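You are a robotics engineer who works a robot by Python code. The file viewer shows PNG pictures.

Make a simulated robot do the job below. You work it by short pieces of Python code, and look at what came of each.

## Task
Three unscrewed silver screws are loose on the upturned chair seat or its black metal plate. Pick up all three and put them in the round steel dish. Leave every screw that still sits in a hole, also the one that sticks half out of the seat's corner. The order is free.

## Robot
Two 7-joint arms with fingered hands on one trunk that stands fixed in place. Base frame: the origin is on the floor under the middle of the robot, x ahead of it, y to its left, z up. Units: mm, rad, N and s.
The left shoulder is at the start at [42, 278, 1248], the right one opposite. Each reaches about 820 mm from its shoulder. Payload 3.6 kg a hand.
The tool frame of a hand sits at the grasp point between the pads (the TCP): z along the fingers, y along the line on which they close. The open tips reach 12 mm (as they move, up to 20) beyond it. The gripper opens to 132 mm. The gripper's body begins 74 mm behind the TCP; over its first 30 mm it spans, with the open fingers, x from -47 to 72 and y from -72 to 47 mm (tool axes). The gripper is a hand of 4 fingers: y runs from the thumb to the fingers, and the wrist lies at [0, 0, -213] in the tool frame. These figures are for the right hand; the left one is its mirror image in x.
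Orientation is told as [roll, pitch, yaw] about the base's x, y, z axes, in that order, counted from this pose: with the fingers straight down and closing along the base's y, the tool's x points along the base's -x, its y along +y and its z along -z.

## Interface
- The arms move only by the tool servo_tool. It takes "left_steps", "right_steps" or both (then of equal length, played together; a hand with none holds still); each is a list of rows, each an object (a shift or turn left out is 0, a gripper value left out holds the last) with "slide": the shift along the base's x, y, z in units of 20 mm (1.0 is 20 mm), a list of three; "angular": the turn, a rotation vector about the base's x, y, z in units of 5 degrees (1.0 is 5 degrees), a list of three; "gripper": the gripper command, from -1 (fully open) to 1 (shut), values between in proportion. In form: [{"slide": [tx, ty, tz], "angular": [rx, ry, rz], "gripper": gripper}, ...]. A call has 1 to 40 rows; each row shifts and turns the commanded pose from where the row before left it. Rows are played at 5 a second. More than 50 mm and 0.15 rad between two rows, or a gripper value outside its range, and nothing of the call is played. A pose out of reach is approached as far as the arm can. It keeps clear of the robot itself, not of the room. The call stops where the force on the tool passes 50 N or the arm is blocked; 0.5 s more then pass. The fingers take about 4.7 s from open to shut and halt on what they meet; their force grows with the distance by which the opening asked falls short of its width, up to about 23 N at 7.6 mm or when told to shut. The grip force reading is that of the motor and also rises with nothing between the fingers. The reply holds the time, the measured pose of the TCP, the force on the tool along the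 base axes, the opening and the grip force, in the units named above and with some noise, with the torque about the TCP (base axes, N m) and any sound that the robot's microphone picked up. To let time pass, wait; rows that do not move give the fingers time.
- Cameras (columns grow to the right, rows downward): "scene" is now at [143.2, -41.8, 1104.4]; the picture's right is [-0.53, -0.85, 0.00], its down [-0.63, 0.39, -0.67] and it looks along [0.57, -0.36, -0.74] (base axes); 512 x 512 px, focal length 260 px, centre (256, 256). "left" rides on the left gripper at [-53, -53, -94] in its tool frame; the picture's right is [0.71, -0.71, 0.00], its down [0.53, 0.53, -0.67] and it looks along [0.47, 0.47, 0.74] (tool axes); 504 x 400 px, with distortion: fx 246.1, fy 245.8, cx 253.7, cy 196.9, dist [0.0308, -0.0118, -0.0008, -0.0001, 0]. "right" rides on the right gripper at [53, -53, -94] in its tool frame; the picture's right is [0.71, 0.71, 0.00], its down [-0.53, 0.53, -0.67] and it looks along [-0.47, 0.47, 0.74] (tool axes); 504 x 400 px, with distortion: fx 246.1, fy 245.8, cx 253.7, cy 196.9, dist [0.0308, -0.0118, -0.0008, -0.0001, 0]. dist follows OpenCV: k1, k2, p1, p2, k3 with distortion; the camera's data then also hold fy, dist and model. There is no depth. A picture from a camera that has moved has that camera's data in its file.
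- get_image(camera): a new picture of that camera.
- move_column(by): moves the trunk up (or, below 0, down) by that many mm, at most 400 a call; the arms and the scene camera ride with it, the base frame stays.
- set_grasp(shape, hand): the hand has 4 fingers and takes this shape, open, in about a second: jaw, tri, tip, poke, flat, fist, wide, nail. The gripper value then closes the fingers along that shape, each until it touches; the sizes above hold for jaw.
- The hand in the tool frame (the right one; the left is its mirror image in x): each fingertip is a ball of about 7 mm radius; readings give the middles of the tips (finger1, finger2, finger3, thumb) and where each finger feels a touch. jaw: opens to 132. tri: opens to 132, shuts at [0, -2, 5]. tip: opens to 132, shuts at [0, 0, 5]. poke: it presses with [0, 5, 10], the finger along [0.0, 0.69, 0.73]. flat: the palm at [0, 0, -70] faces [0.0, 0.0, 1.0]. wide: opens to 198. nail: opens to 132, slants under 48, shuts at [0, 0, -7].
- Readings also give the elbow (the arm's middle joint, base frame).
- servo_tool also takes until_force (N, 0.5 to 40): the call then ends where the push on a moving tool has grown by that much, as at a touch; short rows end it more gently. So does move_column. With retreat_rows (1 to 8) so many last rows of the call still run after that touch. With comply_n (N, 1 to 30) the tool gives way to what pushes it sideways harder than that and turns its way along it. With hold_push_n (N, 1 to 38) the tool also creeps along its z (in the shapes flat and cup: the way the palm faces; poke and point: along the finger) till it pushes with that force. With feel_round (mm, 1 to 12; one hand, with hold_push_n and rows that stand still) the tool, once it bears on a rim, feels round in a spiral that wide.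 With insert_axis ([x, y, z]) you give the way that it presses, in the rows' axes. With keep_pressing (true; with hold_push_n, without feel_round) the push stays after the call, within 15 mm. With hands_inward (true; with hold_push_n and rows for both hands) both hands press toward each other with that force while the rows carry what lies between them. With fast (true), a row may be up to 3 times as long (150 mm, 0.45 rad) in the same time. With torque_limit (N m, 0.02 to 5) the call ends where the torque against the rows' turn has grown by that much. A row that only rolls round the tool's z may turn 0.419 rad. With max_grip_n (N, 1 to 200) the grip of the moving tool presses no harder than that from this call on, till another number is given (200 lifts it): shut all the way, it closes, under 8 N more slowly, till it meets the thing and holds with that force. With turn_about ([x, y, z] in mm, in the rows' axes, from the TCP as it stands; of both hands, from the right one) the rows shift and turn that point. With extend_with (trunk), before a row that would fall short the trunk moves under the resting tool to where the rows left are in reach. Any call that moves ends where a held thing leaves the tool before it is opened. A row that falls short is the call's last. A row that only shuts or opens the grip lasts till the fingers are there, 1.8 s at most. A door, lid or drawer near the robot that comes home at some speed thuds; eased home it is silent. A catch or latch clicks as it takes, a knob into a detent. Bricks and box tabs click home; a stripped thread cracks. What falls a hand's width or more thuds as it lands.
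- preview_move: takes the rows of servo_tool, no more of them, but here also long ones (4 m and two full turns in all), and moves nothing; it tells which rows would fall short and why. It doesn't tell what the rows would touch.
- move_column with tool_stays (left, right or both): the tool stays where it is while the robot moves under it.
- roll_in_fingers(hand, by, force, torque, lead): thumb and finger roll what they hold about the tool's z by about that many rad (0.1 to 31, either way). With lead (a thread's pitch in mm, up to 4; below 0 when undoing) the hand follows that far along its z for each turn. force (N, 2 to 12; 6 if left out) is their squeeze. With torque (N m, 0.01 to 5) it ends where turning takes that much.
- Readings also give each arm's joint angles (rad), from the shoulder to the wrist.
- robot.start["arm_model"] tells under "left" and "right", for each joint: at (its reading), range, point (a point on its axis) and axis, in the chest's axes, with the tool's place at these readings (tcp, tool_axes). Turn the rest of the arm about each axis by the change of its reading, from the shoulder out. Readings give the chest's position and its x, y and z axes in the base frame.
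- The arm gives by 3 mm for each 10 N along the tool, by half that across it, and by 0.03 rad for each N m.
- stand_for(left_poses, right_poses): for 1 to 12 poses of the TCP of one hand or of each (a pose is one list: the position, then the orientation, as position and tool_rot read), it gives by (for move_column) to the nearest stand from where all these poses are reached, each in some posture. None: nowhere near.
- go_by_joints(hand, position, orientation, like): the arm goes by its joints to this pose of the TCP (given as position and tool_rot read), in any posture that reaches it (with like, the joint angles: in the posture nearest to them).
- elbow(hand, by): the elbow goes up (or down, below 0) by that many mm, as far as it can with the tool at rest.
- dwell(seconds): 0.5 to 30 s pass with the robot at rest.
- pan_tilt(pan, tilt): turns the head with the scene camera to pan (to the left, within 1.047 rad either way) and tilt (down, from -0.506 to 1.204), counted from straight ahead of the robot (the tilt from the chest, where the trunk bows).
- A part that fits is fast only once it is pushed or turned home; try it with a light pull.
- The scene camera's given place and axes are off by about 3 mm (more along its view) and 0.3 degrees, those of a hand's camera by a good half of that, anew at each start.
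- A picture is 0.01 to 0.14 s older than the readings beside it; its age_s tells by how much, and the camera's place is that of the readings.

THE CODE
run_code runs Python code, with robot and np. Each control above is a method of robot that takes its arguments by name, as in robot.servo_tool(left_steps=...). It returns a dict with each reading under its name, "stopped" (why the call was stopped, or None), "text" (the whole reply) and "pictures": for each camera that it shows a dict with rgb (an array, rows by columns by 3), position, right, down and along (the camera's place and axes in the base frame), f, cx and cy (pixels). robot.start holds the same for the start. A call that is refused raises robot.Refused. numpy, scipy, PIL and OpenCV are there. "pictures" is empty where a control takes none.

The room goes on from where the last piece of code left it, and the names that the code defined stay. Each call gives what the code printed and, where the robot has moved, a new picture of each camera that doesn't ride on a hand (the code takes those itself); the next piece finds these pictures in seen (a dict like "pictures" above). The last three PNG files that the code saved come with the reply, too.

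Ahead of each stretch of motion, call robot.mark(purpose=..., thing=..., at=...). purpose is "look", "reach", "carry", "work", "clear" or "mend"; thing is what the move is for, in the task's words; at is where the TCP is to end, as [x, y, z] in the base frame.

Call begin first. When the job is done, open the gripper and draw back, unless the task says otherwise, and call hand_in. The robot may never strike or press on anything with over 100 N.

Request:
begin()

```text
The code runs in /workdir/runs/start0.
time_s: 0.0
left_position: [418.7, -28.0, 999.4]
left_tool_rot: [0.0, 0.002, 0.001]
left_contact_force: [-0.4, 0.7, -0.4]
left_wrist_torque: [0.01, -0.03, 0.04]
left_finger_gap: 132.1
left_finger_force: 0.0
left_shape: jaw
left_fingertips: [[-73.0, 0.0, 5.1], [0.3, 72.4, 5.3], [73.0, -0.2, 4.7], [-0.4, -73.1, 5.1]]
left_joint angles: [1.429, 0.274, -1.197, 1.468, -1.73, 1.627, -0.129]
left_elbow: [350.0, 253.4, 1204.1]
right_position: [232.6, -347.7, 906.3]
right_tool_rot: [0.0, 0.0, 0.004]
right_contact_force: [0.1, -0.2, 0.5]
right_wrist_torque: [0.0, 0.01, 0.02]
right_finger_gap: 132.0
right_finger_force: 0.1
right_shape: jaw
right_fingertips: [[71.8, -0.2, 4.3], [0.3, 71.7, 4.4], [-71.6, -0.3, 4.6], [-0.1, -73.1, 4.7]]
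right_joint angles: [0.18, 1.415, -0.614, 2.512, 1.115, -1.436, -0.489]
right_elbow: [78.8, -583.6, 1174.9]
trunk travel left (down, up): [-507.0, 169.0]
chest position: [3.7, -0.9, 1229.3]
chest axes: [[1.0, 0.0002, -0.0097], [-0.0002, 1.0, 0.0001], [0.0097, -0.0001, 1.0]]
head pan, tilt: [-0.557, 0.834]
at 0 s; pictures: scene
```

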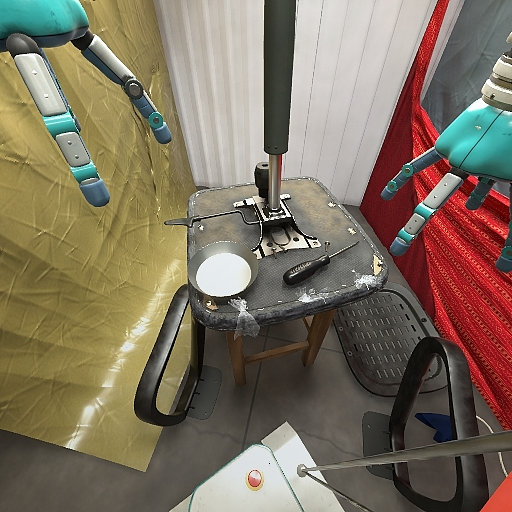

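```python
from PIL import Image
import cv2, json
print(robot.start.keys())
print(robot.start['text'] if 'text' in robot.start else '')
print(robot.start['arm_model'])
P={}
for c in ['scene','left','right']:
    r=robot.get_image(camera=c)
    p=r['pictures'][c]; P[c]=p
    print(c,{k:v for k,v in p.items() if k!='rgb'})
im=Image.fromarray(P['scene']['rgb'])
im.crop((160,150,410,350)).resize((1250,1000),Image.LANCZOS).save('s.png')
Image.fromarray(P['left']['rgb']).resize((1008,800),Image.LANCZOS).save('l.png')
Image.fromarray(P['right']['rgb']).resize((1008,800),Image.LANCZOS).save('r.png')
```

```text
dict_keys(['stopped', 'text', 'time_s', 'left_position', 'left_tool_rot', 'left_contact_force', 'left_wrist_torque', 'left_finger_gap', 'left_finger_force', 'left_shape', 'left_fingertips', 'left_joint angles', 'left_elbow', 'right_position', 'right_tool_rot', 'right_contact_force', 'right_wrist_torque', 'right_finger_gap', 'right_finger_force', 'right_shape', 'right_fingertips', 'right_joint angles', 'right_elbow', 'trunk travel left (down, up)', 'chest position', 'chest axes', 'head pan, tilt', 'pictures', 'arm_model'])
time_s: 0.0
left_position: [418.7, -28.0, 999.4]
left_tool_rot: [0.0, 0.002, 0.001]
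left_contact_force: [-0.4, 0.7, -0.4]
left_wrist_torque: [0.01, -0.03, 0.04]
left_finger_gap: 132.1
left_finger_force: 0.0
left_shape: jaw
left_fingertips: [[-73.0, 0.0, 5.1], [0.3, 72.4, 5.3], [73.0, -0.2, 4.7], [-0.4, -73.1, 5.1]]
left_joint angles: [1.429, 0.274, -1.197, 1.468, -1.73, 1.627, -0.129]
left_elbow: [350.0, 253.4, 1204.1]
right_position: [232.6, -347.7, 906.3]
right_tool_rot: [0.0, 0.0, 0.004]
right_contact_force: [0.1, -0.2, 0.5]
right_wrist_torque: [0.0, 0.01, 0.02]
right_finger_gap: 132.0
right_finger_force: 0.1
right_shape: jaw
right_fingertips: [[71.8, -0.2, 4.3], [0.3, 71.7, 4.4], [-71.6, -0.3, 4.6], [-0.1, -73.1, 4.7]]
right_joint angles: [0.18, 1.415, -0.614, 2.512, 1.115, -1.436, -0.489]
right_elbow: [78.8, -583.6, 1174.9]
trunk travel left (down, up): [-507.0, 169.0]
chest position: [3.7, -0.9, 1229.3]
chest axes: [[1.0, 0.0002, -0.0097], [-0.0002, 1.0, 0.0001], [0.0097, -0.0001, 1.0]]
head pan, tilt: [-0.557, 0.834]
{'left': {'at': [1.4303, 0.27367, -1.1973, 1.4673, -1.7298, 1.62717, -0.12898], 'range': [[-1.15192, 2.96706], [-0.40143, 2.56563], [-2.56563, 2.56563], [0.03491, 2.51327], [-2.86234, 2.86234], [-2.00713, 2.00713], [-3.00197, 3.00197]], 'point': [[19.1, 214.6, 1.5], [39.0, 277.6, 18.0], [131.7, 279.1, 4.8], [348.6, 253.6, -23.8], [389.1, 165.8, -22.7], [414.4, -28.1, -11.3], [415.0, -28.1, -66.3]], 'axis': [[0.0002, -0.9554, -0.2955], [0.1394, -0.2926, 0.946], [-0.9899, -0.0162, 0.1409], [-0.1393, -0.0765, -0.9873], [-0.1289, 0.9899, -0.0585], [0.9915, 0.1297, 0.0105], [-0.0107, 0.0008, 0.9999]], 'slides': [False, False, False, False, False, False, False], 'tcp': [416.6, -28.2, -224.1], 'tool_axes': [[-0.9999, -0.0011, -0.0107], [-0.0011, 1.0, -0.0008], [0.0107, -0.0008, -0.9999]]}, 'right': {'at': [0.17925, 1.41564, -0.61488, 2.51083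, 1.11527, -1.4371, -0.48904], 'range': [[-1.15192, 2.96706], [-0.40143, 2.56563], [-2.56563, 2.56563], [0.03491, 2.51327], [-2.86234, 2.86234], [-2.00713, 2.00713], [-3.00197, 3.00197]], 'point': [[19.1, -214.5, 1.5], [22.7, -282.4, 1.8], [30.0, -374.7, -12.0], [73.3, -586.1, -56.6], [138.7, -519.2, -81.0], [229.8, -347.7, -106.4], [230.3, -347.8, -161.4]], 'axis': [[-0.0002, -0.9553, 0.2956], [-0.9838, -0.0527, -0.1711], [0.0785, -0.9859, -0.1478], [0.4361, -0.0993, 0.8944], [0.4653, 0.8756, -0.1297], [0.8836, -0.4682, 0.009], [0.0097, -0.0009, -1.0]], 'slides': [False, False, False, False, False, False, False], 'tcp': [231.9, -347.9, -319.3], 'tool_axes': [[-1.0, -0.0017, -0.0097], [-0.0017, 1.0, -0.0009], [0.0097, -0.0009, -1.0]]}}
scene {'position': array([ 143.2,  -41.8, 1104.4]), 'right': array([-5.289e-01, -8.487e-01,  3.000e-04]), 'down': array([-0.6288,  0.3916, -0.6718]), 'along': array([ 0.57  , -0.3555, -0.7407]), 'f': 260.5, 'cx': 256.0, 'cy': 256.0, 'age_s': 0.043}
left {'position': array([ 470.4,  -81.9, 1092.9]), 'right': array([-0.706 , -0.7083,  0.0015]), 'down': array([-0.5262,  0.5259,  0.6683]), 'along': array([-0.4741,  0.471 , -0.7439]), 'f': 246.1, 'cx': 253.7, 'cy': 196.9, 'fy': 245.8, 'dist': array([ 0.0308, -0.0118, -0.0008, -0.0001,  0.    ]), 'model': 'radial', 'age_s': 0.033}
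right {'position': array([ 179.4, -401.7,  999.3]), 'right': array([-7.086e-01,  7.056e-01,  1.000e-04]), 'down': array([0.5244, 0.5264, 0.6693]), 'along': array([ 0.4722,  0.4743, -0.743 ]), 'f': 246.1, 'cx': 253.7, 'cy': 196.9, 'fy': 245.8, 'dist': array([ 0.0308, -0.0118, -0.0008, -0.0001,  0.    ]), 'model': 'radial', 'age_s': 0.03}
at 0 s; pictures: s.png, l.png, r.png
```

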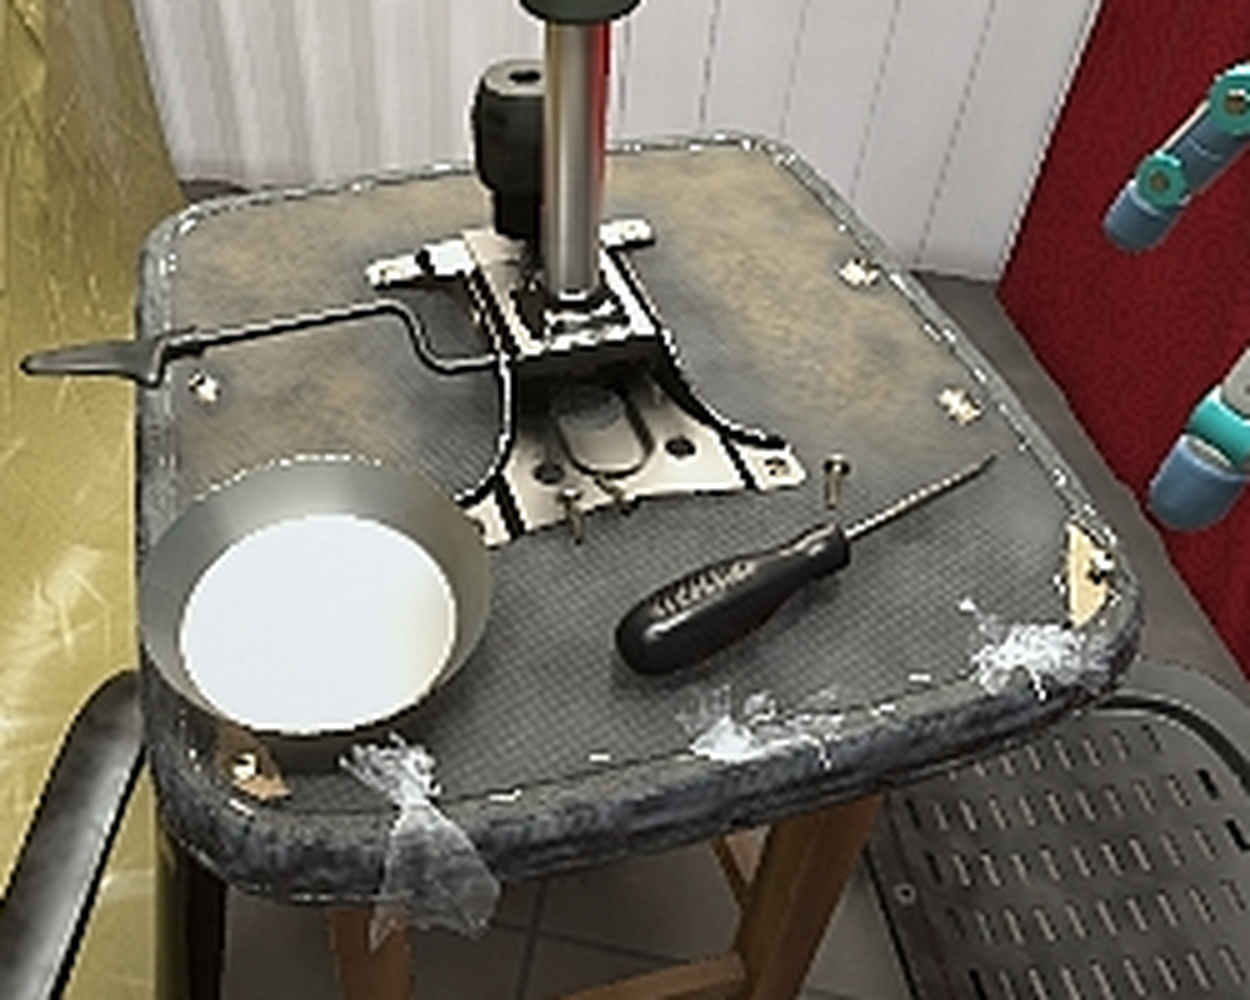

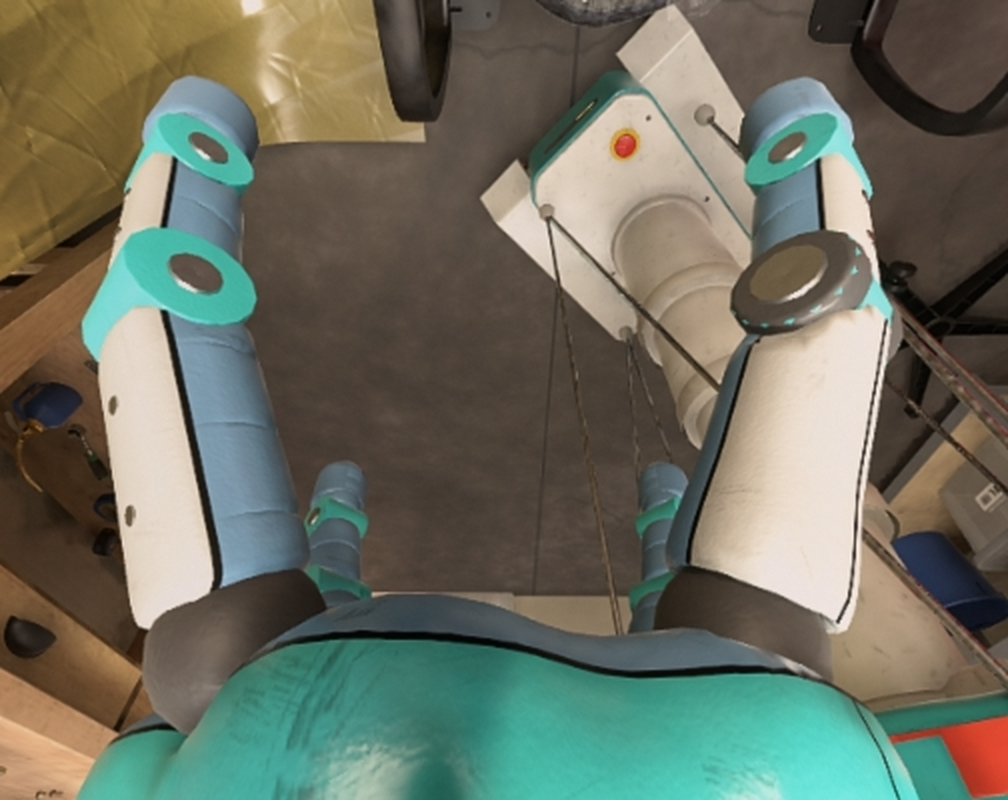

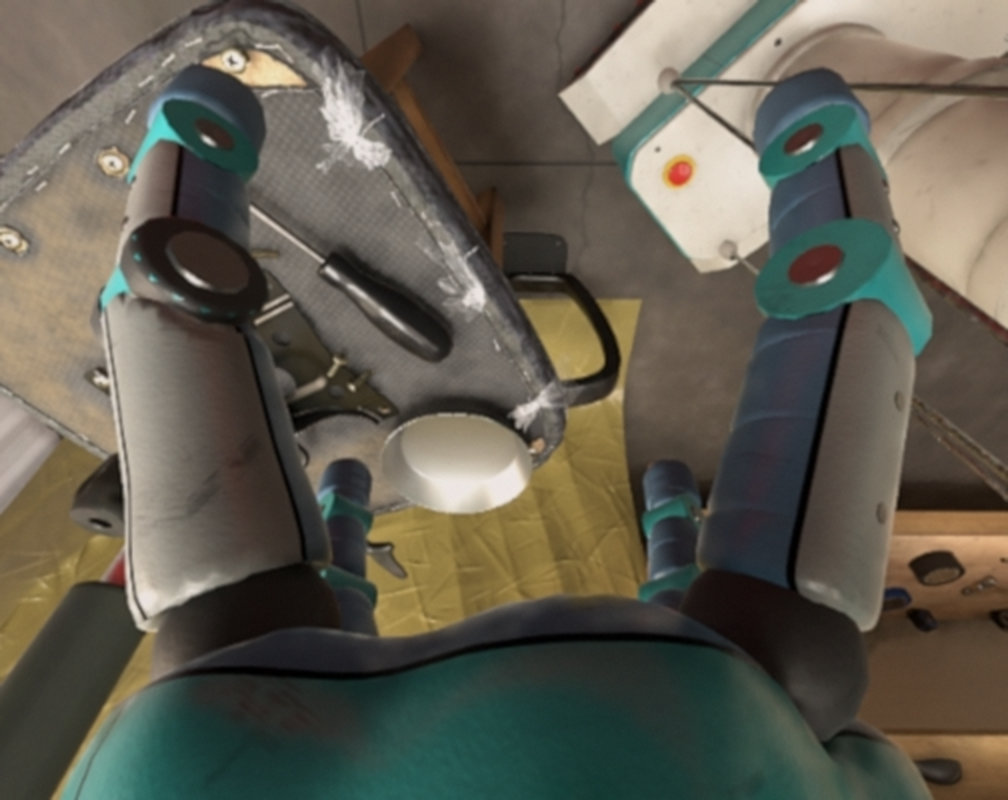

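```python
def grab(c,n=6):
    ims=[]
    for i in range(n):
        p=robot.get_image(camera=c)['pictures'][c]; ims.append(p['rgb'].astype(float))
    p=dict(p); p['rgb']=np.mean(ims,0).clip(0,255).astype(np.uint8); return p
from PIL import ImageDraw
def zoom(p,box,name,s=10,grid=10,gamma=1.0,pts=None):
    x0,y0,x1,y1=box
    a=(255*(p['rgb']/255.)**gamma).astype(np.uint8)
    im=Image.fromarray(a).crop(box).resize(((x1-x0)*s,(y1-y0)*s),Image.BICUBIC)
    d=ImageDraw.Draw(im)
    for x in range((x0//grid+1)*grid,x1,grid):
        X=(x-x0+.5)*s; d.line([(X,0),(X,8)],fill=(255,255,0)); d.text((X+2,8),str(x),fill=(255,255,0))
    for y in range((y0//grid+1)*grid,y1,grid):
        Y=(y-y0+.5)*s; d.line([(0,Y),(8,Y)],fill=(255,255,0)); d.text((10,Y-5),str(y),fill=(255,255,0))
    if pts is not None:
        for u,v in pts:
            X=(u-x0+.5)*s;Y=(v-y0+.5)*s; d.ellipse([X-3,Y-3,X+3,Y+3],outline=(255,0,0))
    im.save(name)
def ray(p,u,v):
    if 'dist' in p:
        K=np.array([[p['f'],0,p['cx']],[0,p['fy'],p['cy']],[0,0,1]])
        x,y=cv2.undistortPoints(np.array([[[u,v]]],float),K,np.array(p['dist']))[0,0]
    else:
        x=(u-p['cx'])/p['f']; y=(v-p['cy'])/p['f']
    d=p['along']+x*p['right']+y*p['down']; return np.array(p['position']),d/np.linalg.norm(d)
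def proj(p,X):
    d=np.array(X,float)-p['position']; c=np.array([d@p['right'],d@p['down'],d@p['along']])
    if 'dist' in p:
        K=np.array([[p['f'],0,p['cx']],[0,p['fy'],p['cy']],[0,0,1]])
        return cv2.projectPoints(c[None],np.zeros(3),np.zeros(3),K,np.array(p['dist']))[0][0,0]
    return np.array([p['cx']+p['f']*c[0]/c[2],p['cy']+p['f']*c[1]/c[2]])
def onz(p,u,v,z):
    o,d=ray(p,u,v); return o+d*(z-o[2])/d[2]
def tri(*obs):
    A=np.zeros((3,3));b=np.zeros(3);R=[]
    for p,u,v in obs:
        o,d=ray(p,u,v); M=np.eye(3)-np.outer(d,d); A+=M;b+=M@o;R.append((o,M))
    X=np.linalg.solve(A,b); return X.round(1),[round(float(np.linalg.norm(M@(X-o))),1) for o,M in R]
np.set_printoptions(suppress=True,precision=3)
S0=grab('scene');R0=grab('right')
zoom(S0,(250,220,370,290),'s.png',s=11)
zoom(R0,(110,90,240,220),'r.png',s=9,gamma=.7)
```

```text
at 0 s; pictures: s.png, r.png
```

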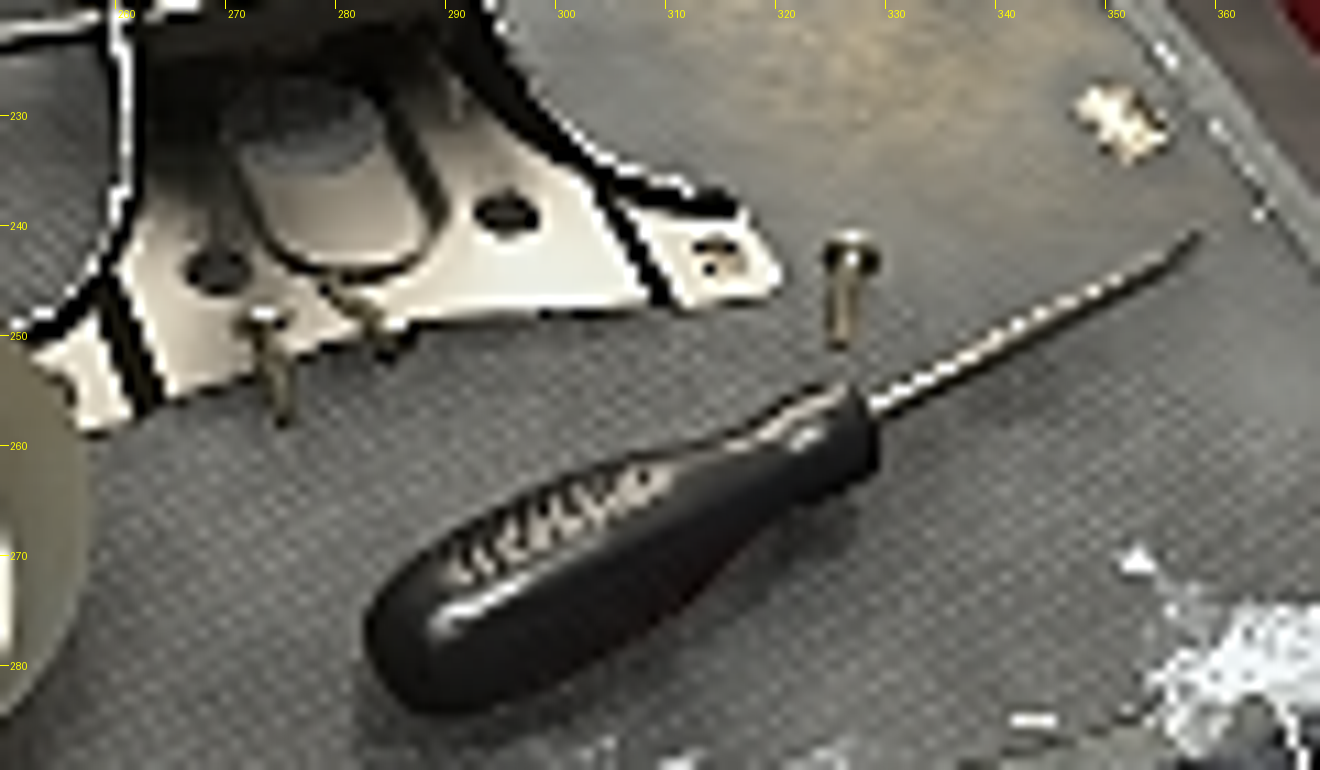

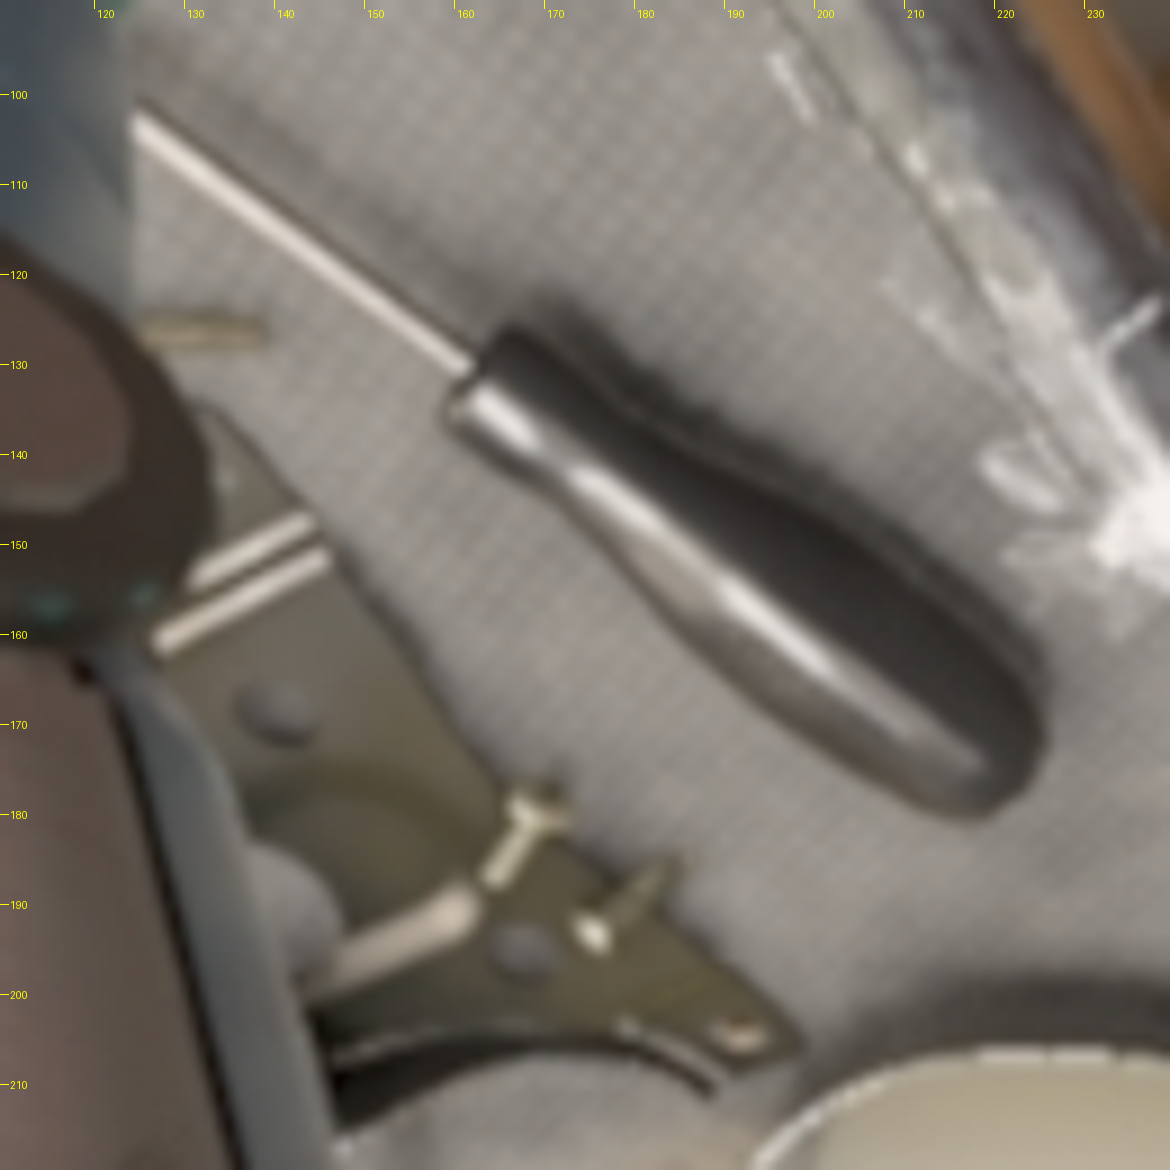

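```python
pairs={'A head':((273.3,248.7),(175.2,193.3)),'A tip':((275.2,258),(185,185.3)),
'B head':((285,250.2),(169.3,179.5)),'B tip':((278.8,245.3),(164,188)),
'C tip':((325.8,251),(139.3,126.8)),'hole1':((269.3,244.2),(167.8,195.5)),'hole2':((295.5,239),(140.3,169)),
'shaft':((328.5,256.5),(162,130.5)),'corner screw':((380.5,263.5),(117,31)),'side1':((351.5,231),(56.5,81)),'side2':((331.5,204),(5,120))}
for k,(a,b) in pairs.items(): print(k,tri((S0,*a),(R0,*b)))
zoom(S0,(175,225,275,325),'s.png',s=10)
zoom(R0,(180,180,290,270),'r.png',s=10,gamma=.8)
zoom(S0,(230,130,330,240),'s2.png',s=10,gamma=.7)
```

```text
A head (array([ 477. , -296.4,  671.6]), [2.0, 2.0])
A tip (array([ 460.1, -290.7,  658.9]), [2.1, 2.1])
B head (array([ 462. , -319.3,  666.9]), [1.8, 1.8])
B tip (array([ 482.5, -315.8,  668.3]), [2.6, 2.6])
C tip (array([ 412.6, -401.4,  662.3]), [1.6, 1.6])
hole1 (array([ 498.7, -300.5,  664.4]), [1.2, 1.2])
hole2 (array([ 479.4, -364. ,  664.8]), [1.1, 1.1])
shaft (array([ 382.5, -377.1,  683.5]), [0.1, 0.1])
corner screw (array([ 318.5, -473.7,  668.2]), [3.3, 3.3])
side1 (array([ 431.8, -505.9,  659.7]), [1.3, 1.3])
side2 (array([ 540.1, -539. ,  661.2]), [0.6, 0.6])
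at 0 s; pictures: s.png, r.png, s2.png
```

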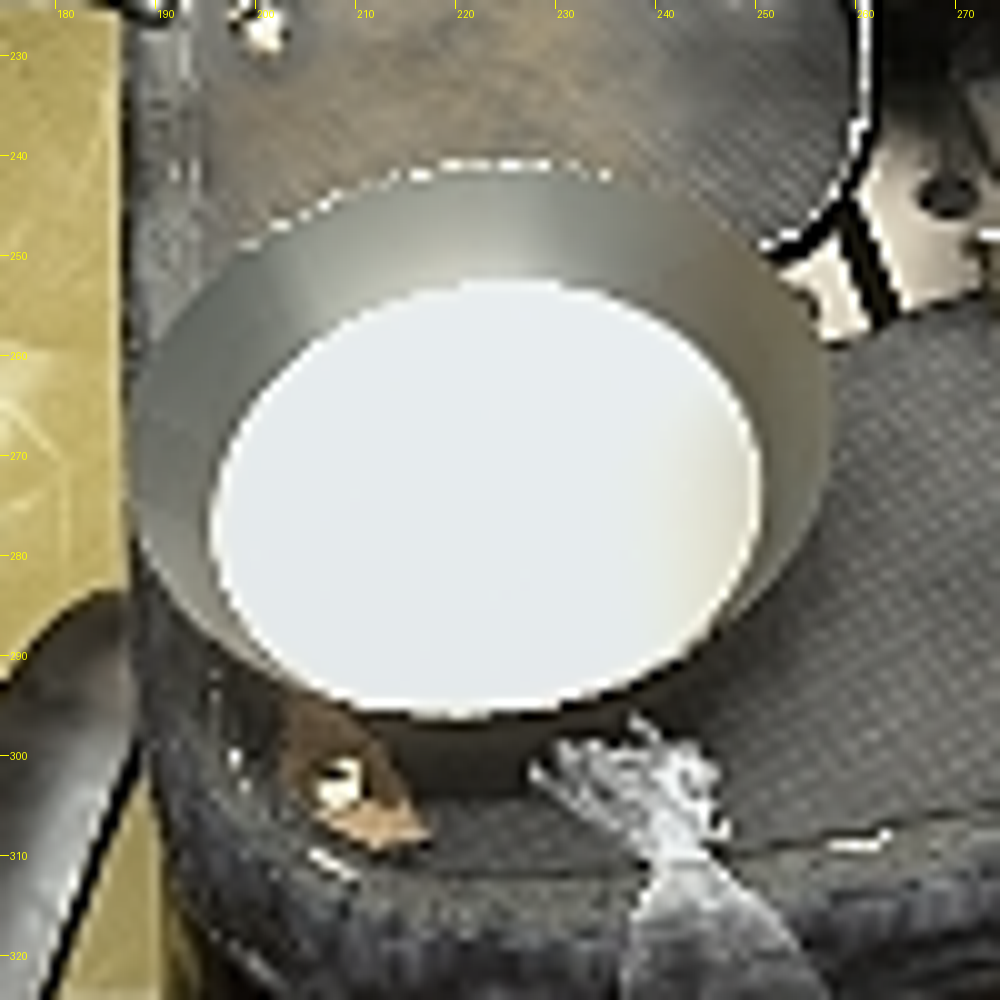

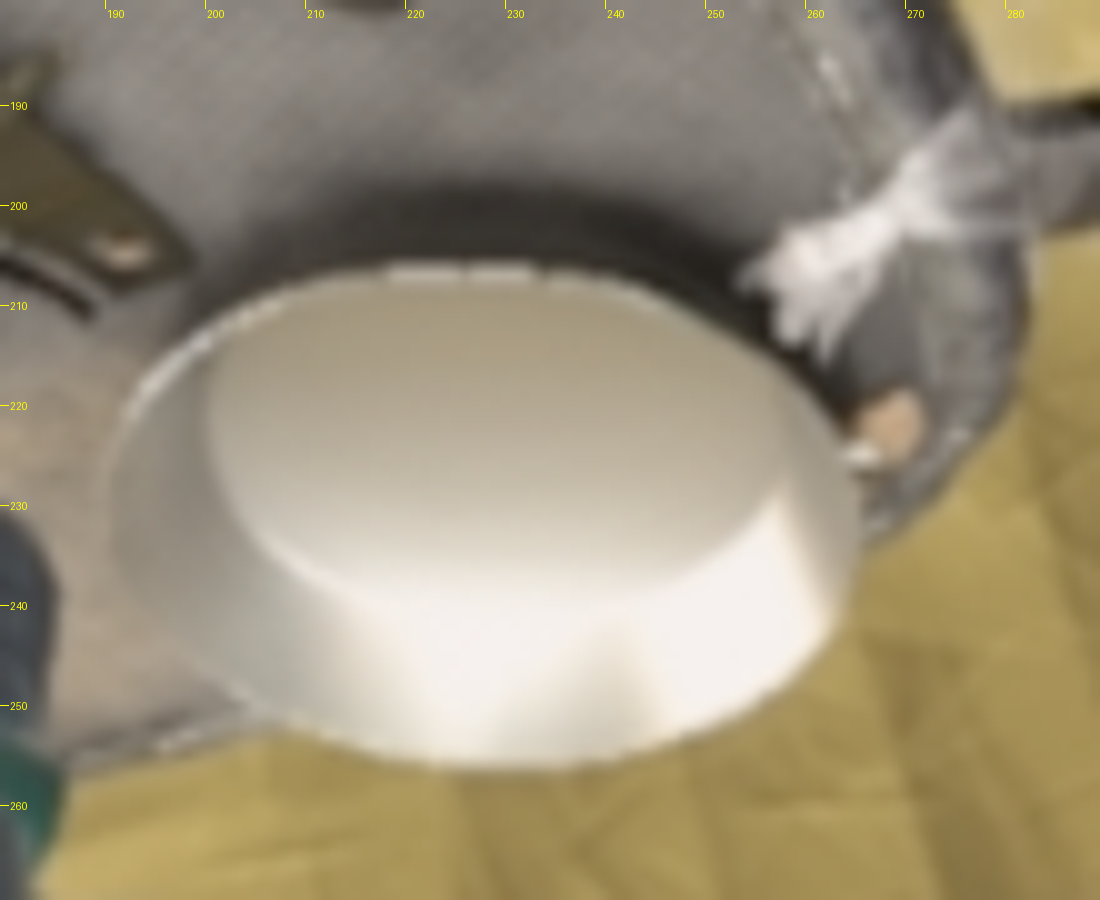

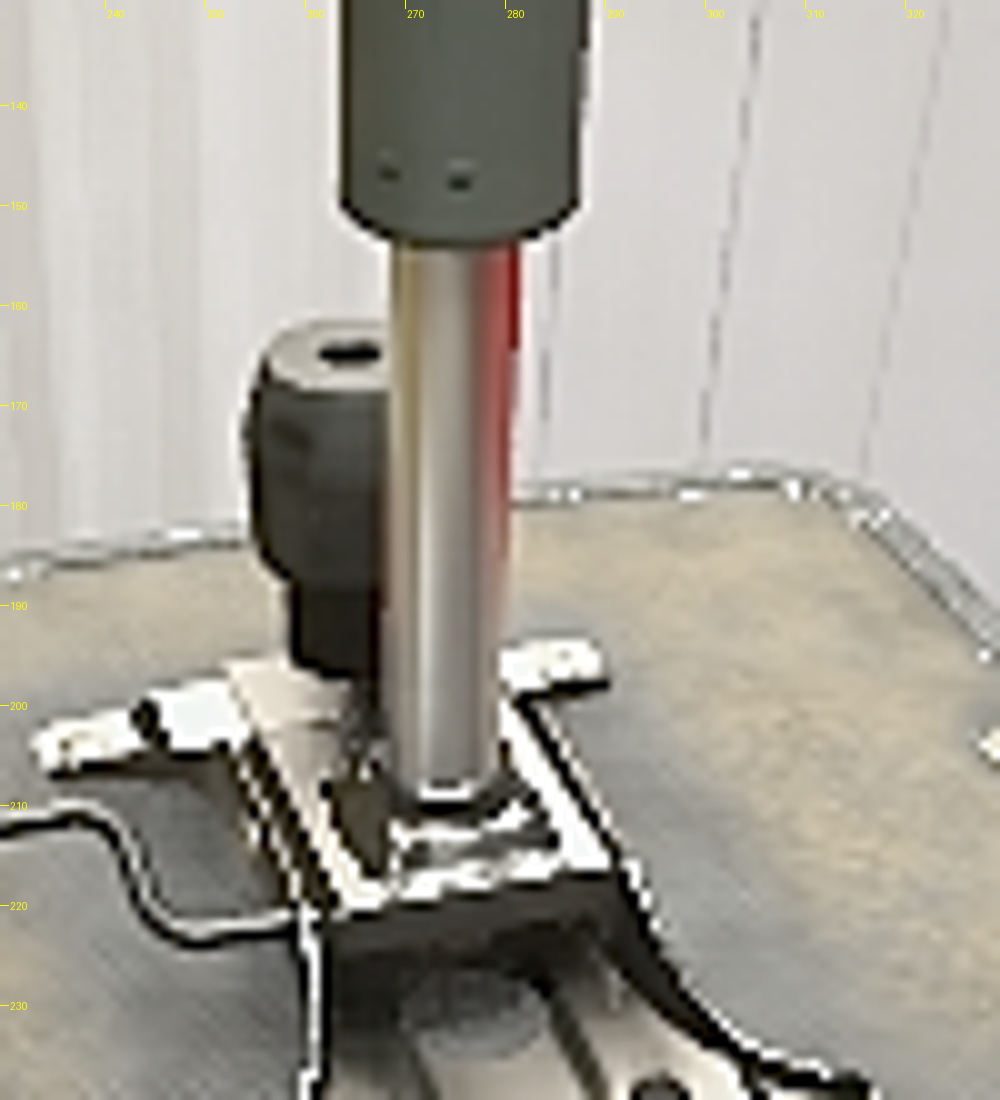

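```python
from scipy.optimize import least_squares
rimS=[(223,240.8),(200,248.5),(187.3,270),(196,289.5),(220,296.5),(245,287.5),(257.7,266),(250,250),(235,242)]
rimR=[(226,206.5),(200,213.5),(190.5,229),(203,248.5),(230,256.3),(255,250.5),(266,231),(255,214),(243,208.7)]
def f(q):
    return [np.linalg.norm(onz(p,u,v,q[2])[:2]-q[:2])-q[3] for p,L in((S0,rimS),(R0,rimR)) for u,v in L]
s=least_squares(f,[450,-190,690,70]);print(s.x,s.fun)
botS=[(225,252.5),(205,258.5),(195.7,277),(205,292.5),(250.7,273),(244,259.5),(245,286.5)]
for z in (660,665):
    s2=least_squares(lambda q:[np.linalg.norm(onz(S0,u,v,z)[:2]-q[:2])-q[2] for u,v in botS],[450,-190,60]);print(z,s2.x)
def topview(p,z,name,xr=(280,680),yr=(-560,-80),s=2.5,gamma=.8,grid=20):
    # up = +x, left = +y
    xs=xr[1]-np.arange(int((xr[1]-xr[0])*s))/s; ys=yr[1]-np.arange(int((yr[1]-yr[0])*s))/s
    X,Y=np.meshgrid(xs,ys,indexing='ij'); D=np.stack([X,Y,np.full_like(X,z)],-1)-p['position']
    c=np.stack([D@p['right'],D@p['down'],D@p['along']],-1); x=c[...,0]/c[...,2];y=c[...,1]/c[...,2]
    if 'dist' in p:
        k1,k2,p1,p2,k3=p['dist'];r2=x*x+y*y;k=1+k1*r2+k2*r2*r2
        x,y=x*k+2*p1*x*y+p2*(r2+2*x*x),y*k+p1*(r2+2*y*y)+2*p2*x*y
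    u=p['cx']+p['f']*x;v=p['cy']+p.get('fy',p['f'])*y
    a=cv2.remap(p['rgb'],u.astype(np.float32),v.astype(np.float32),cv2.INTER_CUBIC)
    a=(255*(a/255.)**gamma).astype(np.uint8)
    im=Image.fromarray(a);d=ImageDraw.Draw(im)
    for gx in range(int(np.ceil(xr[0]/grid))*grid,xr[1]+1,grid):
        d.text((0,(xr[1]-gx)*s-5),str(gx),fill=(255,255,0))
        for gy in range(int(np.ceil(yr[0]/grid))*grid,yr[1]+1,grid):
            X,Y=(yr[1]-gy)*s,(xr[1]-gx)*s; d.ellipse([X-1,Y-1,X+1,Y+1],fill=(255,0,0))
    for gy in range(int(np.ceil(yr[0]/grid))*grid,yr[1]+1,grid): d.text(((yr[1]-gy)*s-10,0),str(gy),fill=(255,255,0))
    im.save(name)
topview(S0,664,'t.png')
for z in (700,710,720): print(onz(S0,273.7,208,z))
print(onz(S0,275.5,148,800),onz(S0,275.5,148,830))
zoom(R0,(0,200,130,400),'r.png',s=5,gamma=.7)
```

```text
[ 478.957 -167.372  687.831   74.396] [-1.09  -2.328 -3.024  1.343  2.695  0.734  0.314 -1.486 -1.207 -0.352
  1.115  1.56   2.405  2.849  0.539 -3.129 -0.547 -0.392]
660 [ 481.028 -167.981   60.164]
665 [ 477.227 -166.561   59.487]
[ 569.255 -359.95   700.   ]
[ 558.719 -352.083  710.   ]
[ 548.184 -344.215  720.   ]
[ 664.258 -424.727  800.   ] [ 612.906 -386.988  830.   ]
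at 0 s; pictures: t.png, r.png
```

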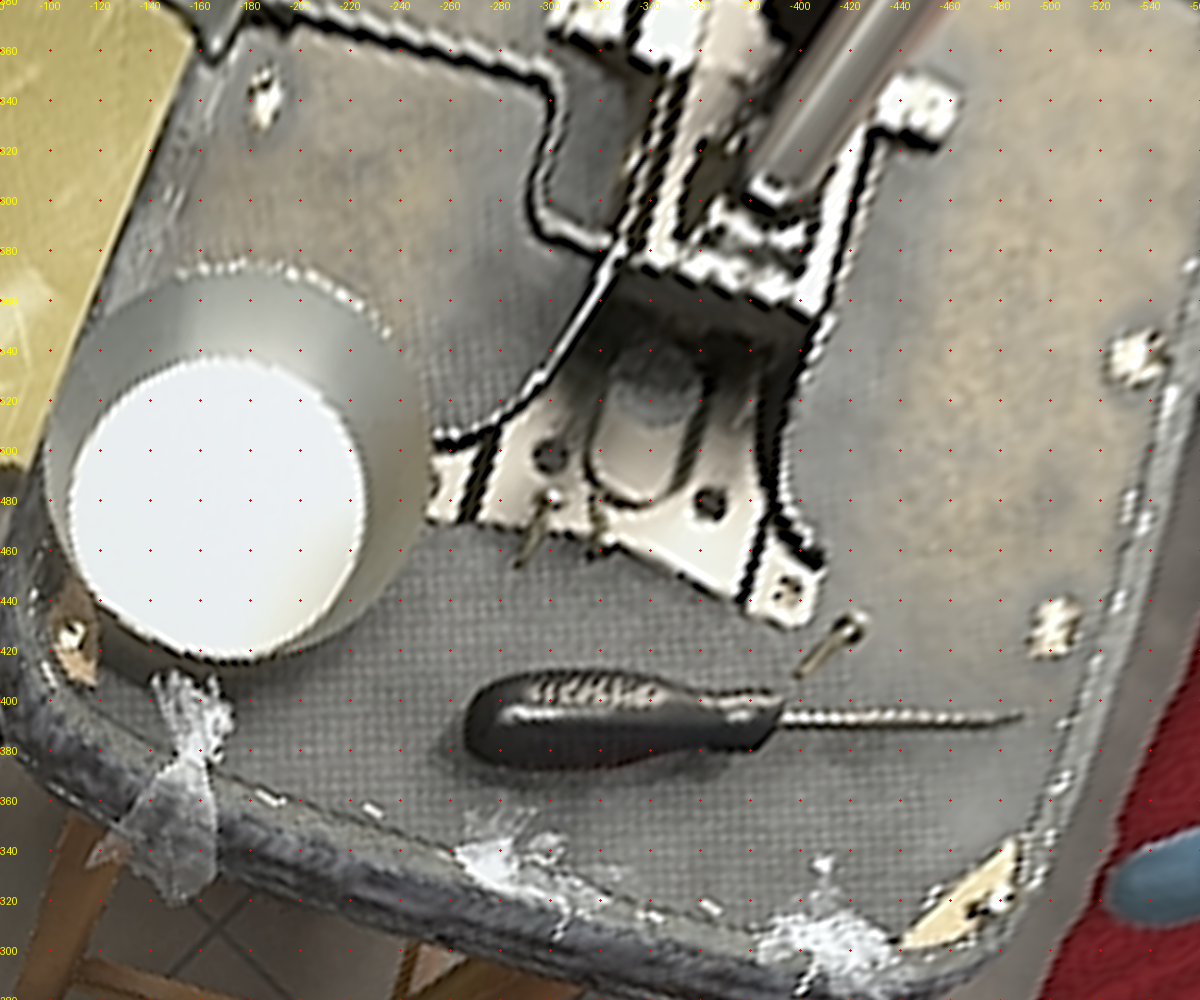

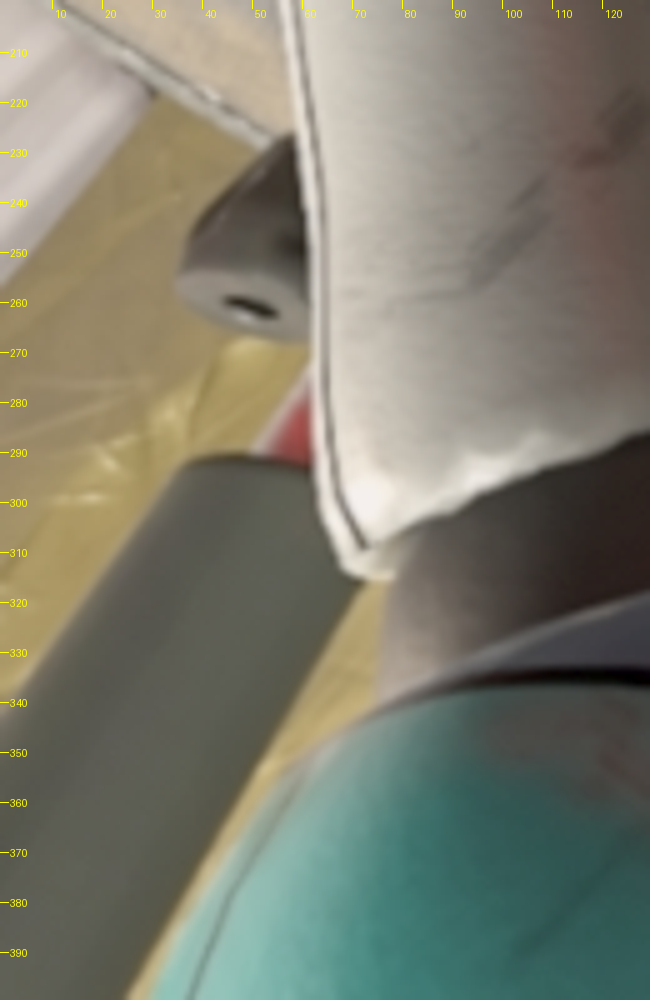

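```python
for uv in [(37,292),(0,341),(72,317),(21,399)]:
    o,d=ray(R0,*uv); print(uv,np.degrees(np.arctan2(d[1],d[0])))
for uv in [(263.5,148),(287.5,148),(265,5),(297,5),(268,205),(279.7,205)]:
    o,d=ray(S0,*uv); print(uv,np.degrees(np.arctan2(d[1],d[0])))
robot.mark(purpose="reach",thing="loose silver screw on the seat",at=[420,-410,665])
r=robot.set_grasp(shape='nail',hand='right'); print(r['text'])
R1=grab('right');S1=grab('scene')
zoom(R1,(0,0,504,400),'r.png',s=2,grid=50,gamma=.8)
```

```text
(37, 292) 2.866356867906229
(0, 341) 2.462461455630229
(72, 317) 9.842233363253102
(21, 399) 8.956645914730318
(263.5, 148) -33.624045987438585
(287.5, 148) -38.98134395239751
(265, 5) -33.360203806612674
(297, 5) -38.41260392958521
(268, 205) -35.172370014179606
(279.7, 205) -38.30004874402948
time_s: 0.9
left_position: [418.6, -27.5, 999.1]
left_tool_rot: [0.0, 0.002, 0.001]
left_contact_force: [0.3, 0.2, 0.0]
left_wrist_torque: [-0.02, -0.01, 0.0]
left_finger_gap: 132.1
left_finger_force: 0.0
left_shape: jaw
left_fingertips: [[-73.0, 0.0, 5.1], [0.3, 72.4, 5.3], [73.0, -0.2, 4.7], [-0.4, -73.1, 5.1]]
left_joint angles: [1.429, 0.276, -1.197, 1.47, -1.73, 1.627, -0.129]
left_elbow: [350.0, 253.4, 1204.1]
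right_position: [232.4, -347.2, 906.1]
right_tool_rot: [0.0, 0.002, 0.004]
right_contact_force: [-0.4, -0.3, 0.2]
right_wrist_torque: [-0.01, -0.02, -0.03]
right_finger_gap: 132.0
right_finger_force: 0.1
right_shape: nail
right_fingertips: [[95.0, -0.4, -8.0], [0.3, 71.7, 4.4], [-94.9, 0.2, -8.5], [-0.1, -73.1, 4.7]]
right_joint angles: [0.18, 1.414, -0.616, 2.512, 1.115, -1.44, -0.487]
right_elbow: [78.5, -588.2, 1172.1]
trunk travel left (down, up): [-507.0, 169.0]
chest position: [3.7, -0.9, 1229.3]
chest axes: [[1.0, 0.0002, -0.0097], [-0.0002, 1.0, 0.0001], [0.0097, -0.0001, 1.0]]
head pan, tilt: [-0.557, 0.834]
at 1 s; pictures: scene, r.png
```

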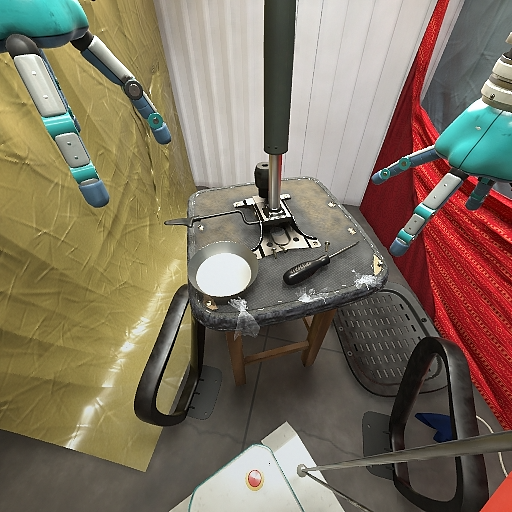

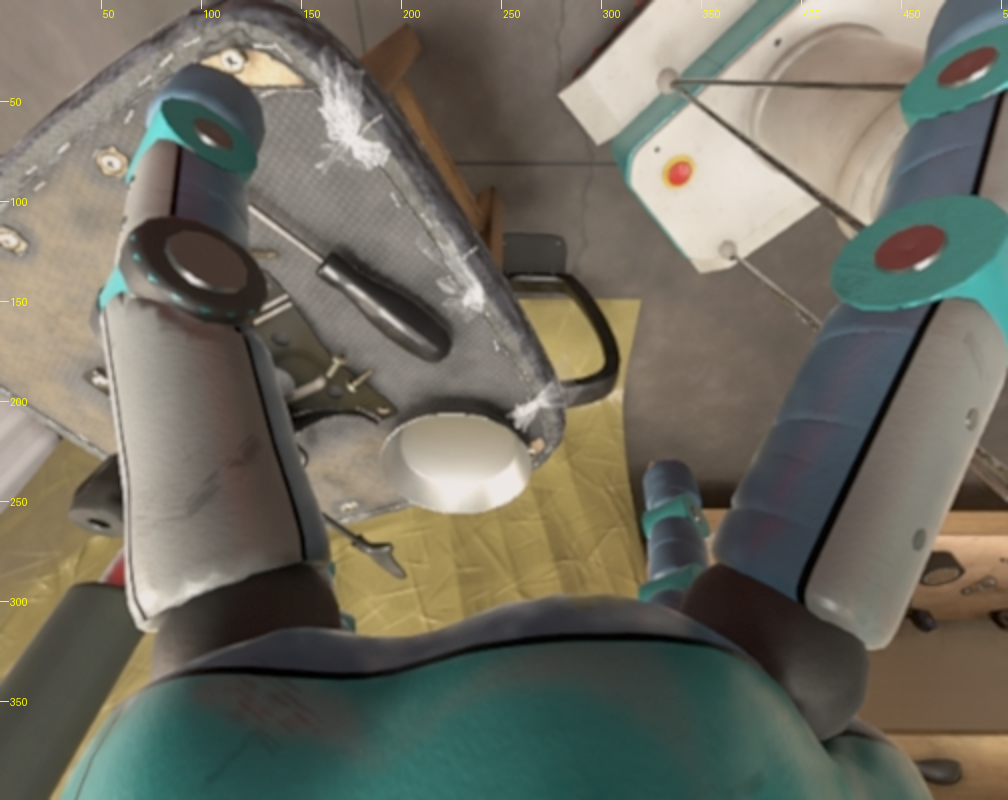

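```python
from scipy.spatial.transform import Rotation as Rot
last=r
def state():
    global last
    return np.array(last['right_position'],float),Rot.from_euler('xyz',last['right_tool_rot'])
def G(gap): return float(np.clip(1-gap/66.,-1,1))
def rows_to(pos,R=None,n=None,grip=None,via=None,speed=25,start=None):
    p0,R0_=state() if start is None else start
    pos=np.array(pos,float)
    rv=np.zeros(3) if R is None else (R*R0_.inv()).as_rotvec()
    ctrl=[p0]+([np.array(v,float) for v in via] if via else [])+[pos]
    def bez(t):
        c=list(ctrl)
        while len(c)>1: c=[(1-t)*a+t*b for a,b in zip(c[:-1],c[1:])]
        return c[0]
    T=np.linspace(0,1,200);B=np.array([bez(t) for t in T]);L=np.r_[0,np.cumsum(np.linalg.norm(np.diff(B,axis=0),axis=1))]
    if n is None: n=int(max(2,np.ceil(L[-1]/speed),np.ceil(np.linalg.norm(rv)/0.085)))
    s=(1-np.cos(np.pi*np.arange(n+1)/n))/2
    pts=np.array([[np.interp(si*L[-1],L,B[:,k]) for k in range(3)] for si in s]) if L[-1]>1e-6 else np.array([p0]*(n+1))
    rows=[]
    for i in range(n):
        d={'slide':((pts[i+1]-pts[i])/20).tolist(),'angular':(np.degrees(rv*(s[i+1]-s[i]))/5).tolist()}
        if grip is not None: d['gripper']=grip
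        rows.append(d)
    return rows
def show(r):
    print('stopped:',r['stopped'])
    print('\n'.join(l for l in r['text'].split('\n') if not l.startswith(('left_','chest axes','head','trunk'))))
def play(rows,**k):
    global last
    last=robot.servo_tool(right_steps=rows,**k); show(last); return last
def yaw(d): return Rot.from_euler('z',d,degrees=True)
print(onz(S0,327,242.7,667),onz(S0,325.8,251,664))
rows=rows_to([420,-410,735],yaw(-46),n=17,grip=G(24),via=[[400,-403,860]])
print(robot.preview_move(right_steps=rows)['text'])
```

```text
[ 426.794 -417.577  667.   ] [ 409.69  -399.108  664.   ]
every row is in reach
right fingertips at the last pose, as now bent (base frame): [[353.0, -342.0, 745.0], [471.0, -361.0, 732.0], [485.0, -479.0, 745.0], [367.0, -461.0, 732.0]]
at 1 s; pictures: scene
```

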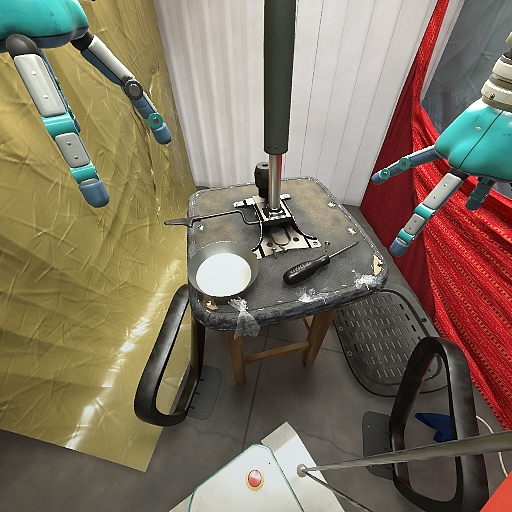

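```python
robot.mark(purpose="reach",thing="loose silver screw on the seat",at=[420,-410,735])
r=play(rows)
R2=grab('right');S2=grab('scene')
zoom(R2,(0,0,504,400),'r.png',s=2,grid=50,gamma=.8)
zoom(S2,(240,130,420,300),'s.png',s=6,gamma=.8)
```

```text
stopped: None
time_s: 5.3
right_position: [419.4, -411.8, 736.2]
right_tool_rot: [-0.001, -0.003, -0.807]
right_contact_force: [-0.3, 0.0, -0.1]
right_wrist_torque: [-0.02, -0.01, 0.01]
right_finger_gap: 23.8
right_finger_force: 0.0
right_shape: nail
right_fingertips: [[95.8, -0.3, -9.5], [-0.4, 18.1, -7.7], [-96.2, -1.0, -9.0], [-0.1, -19.0, -6.8]]
right_joint angles: [0.422, 0.873, -0.721, 1.401, 0.976, -1.283, -0.34]
right_elbow: [161.1, -497.5, 1048.1]
right joints allow a turn about the tool's z of: [4.363, -2.793]
chest position: [3.9, -0.9, 1229.3]
at 5 s; pictures: scene, r.png, s.png
```

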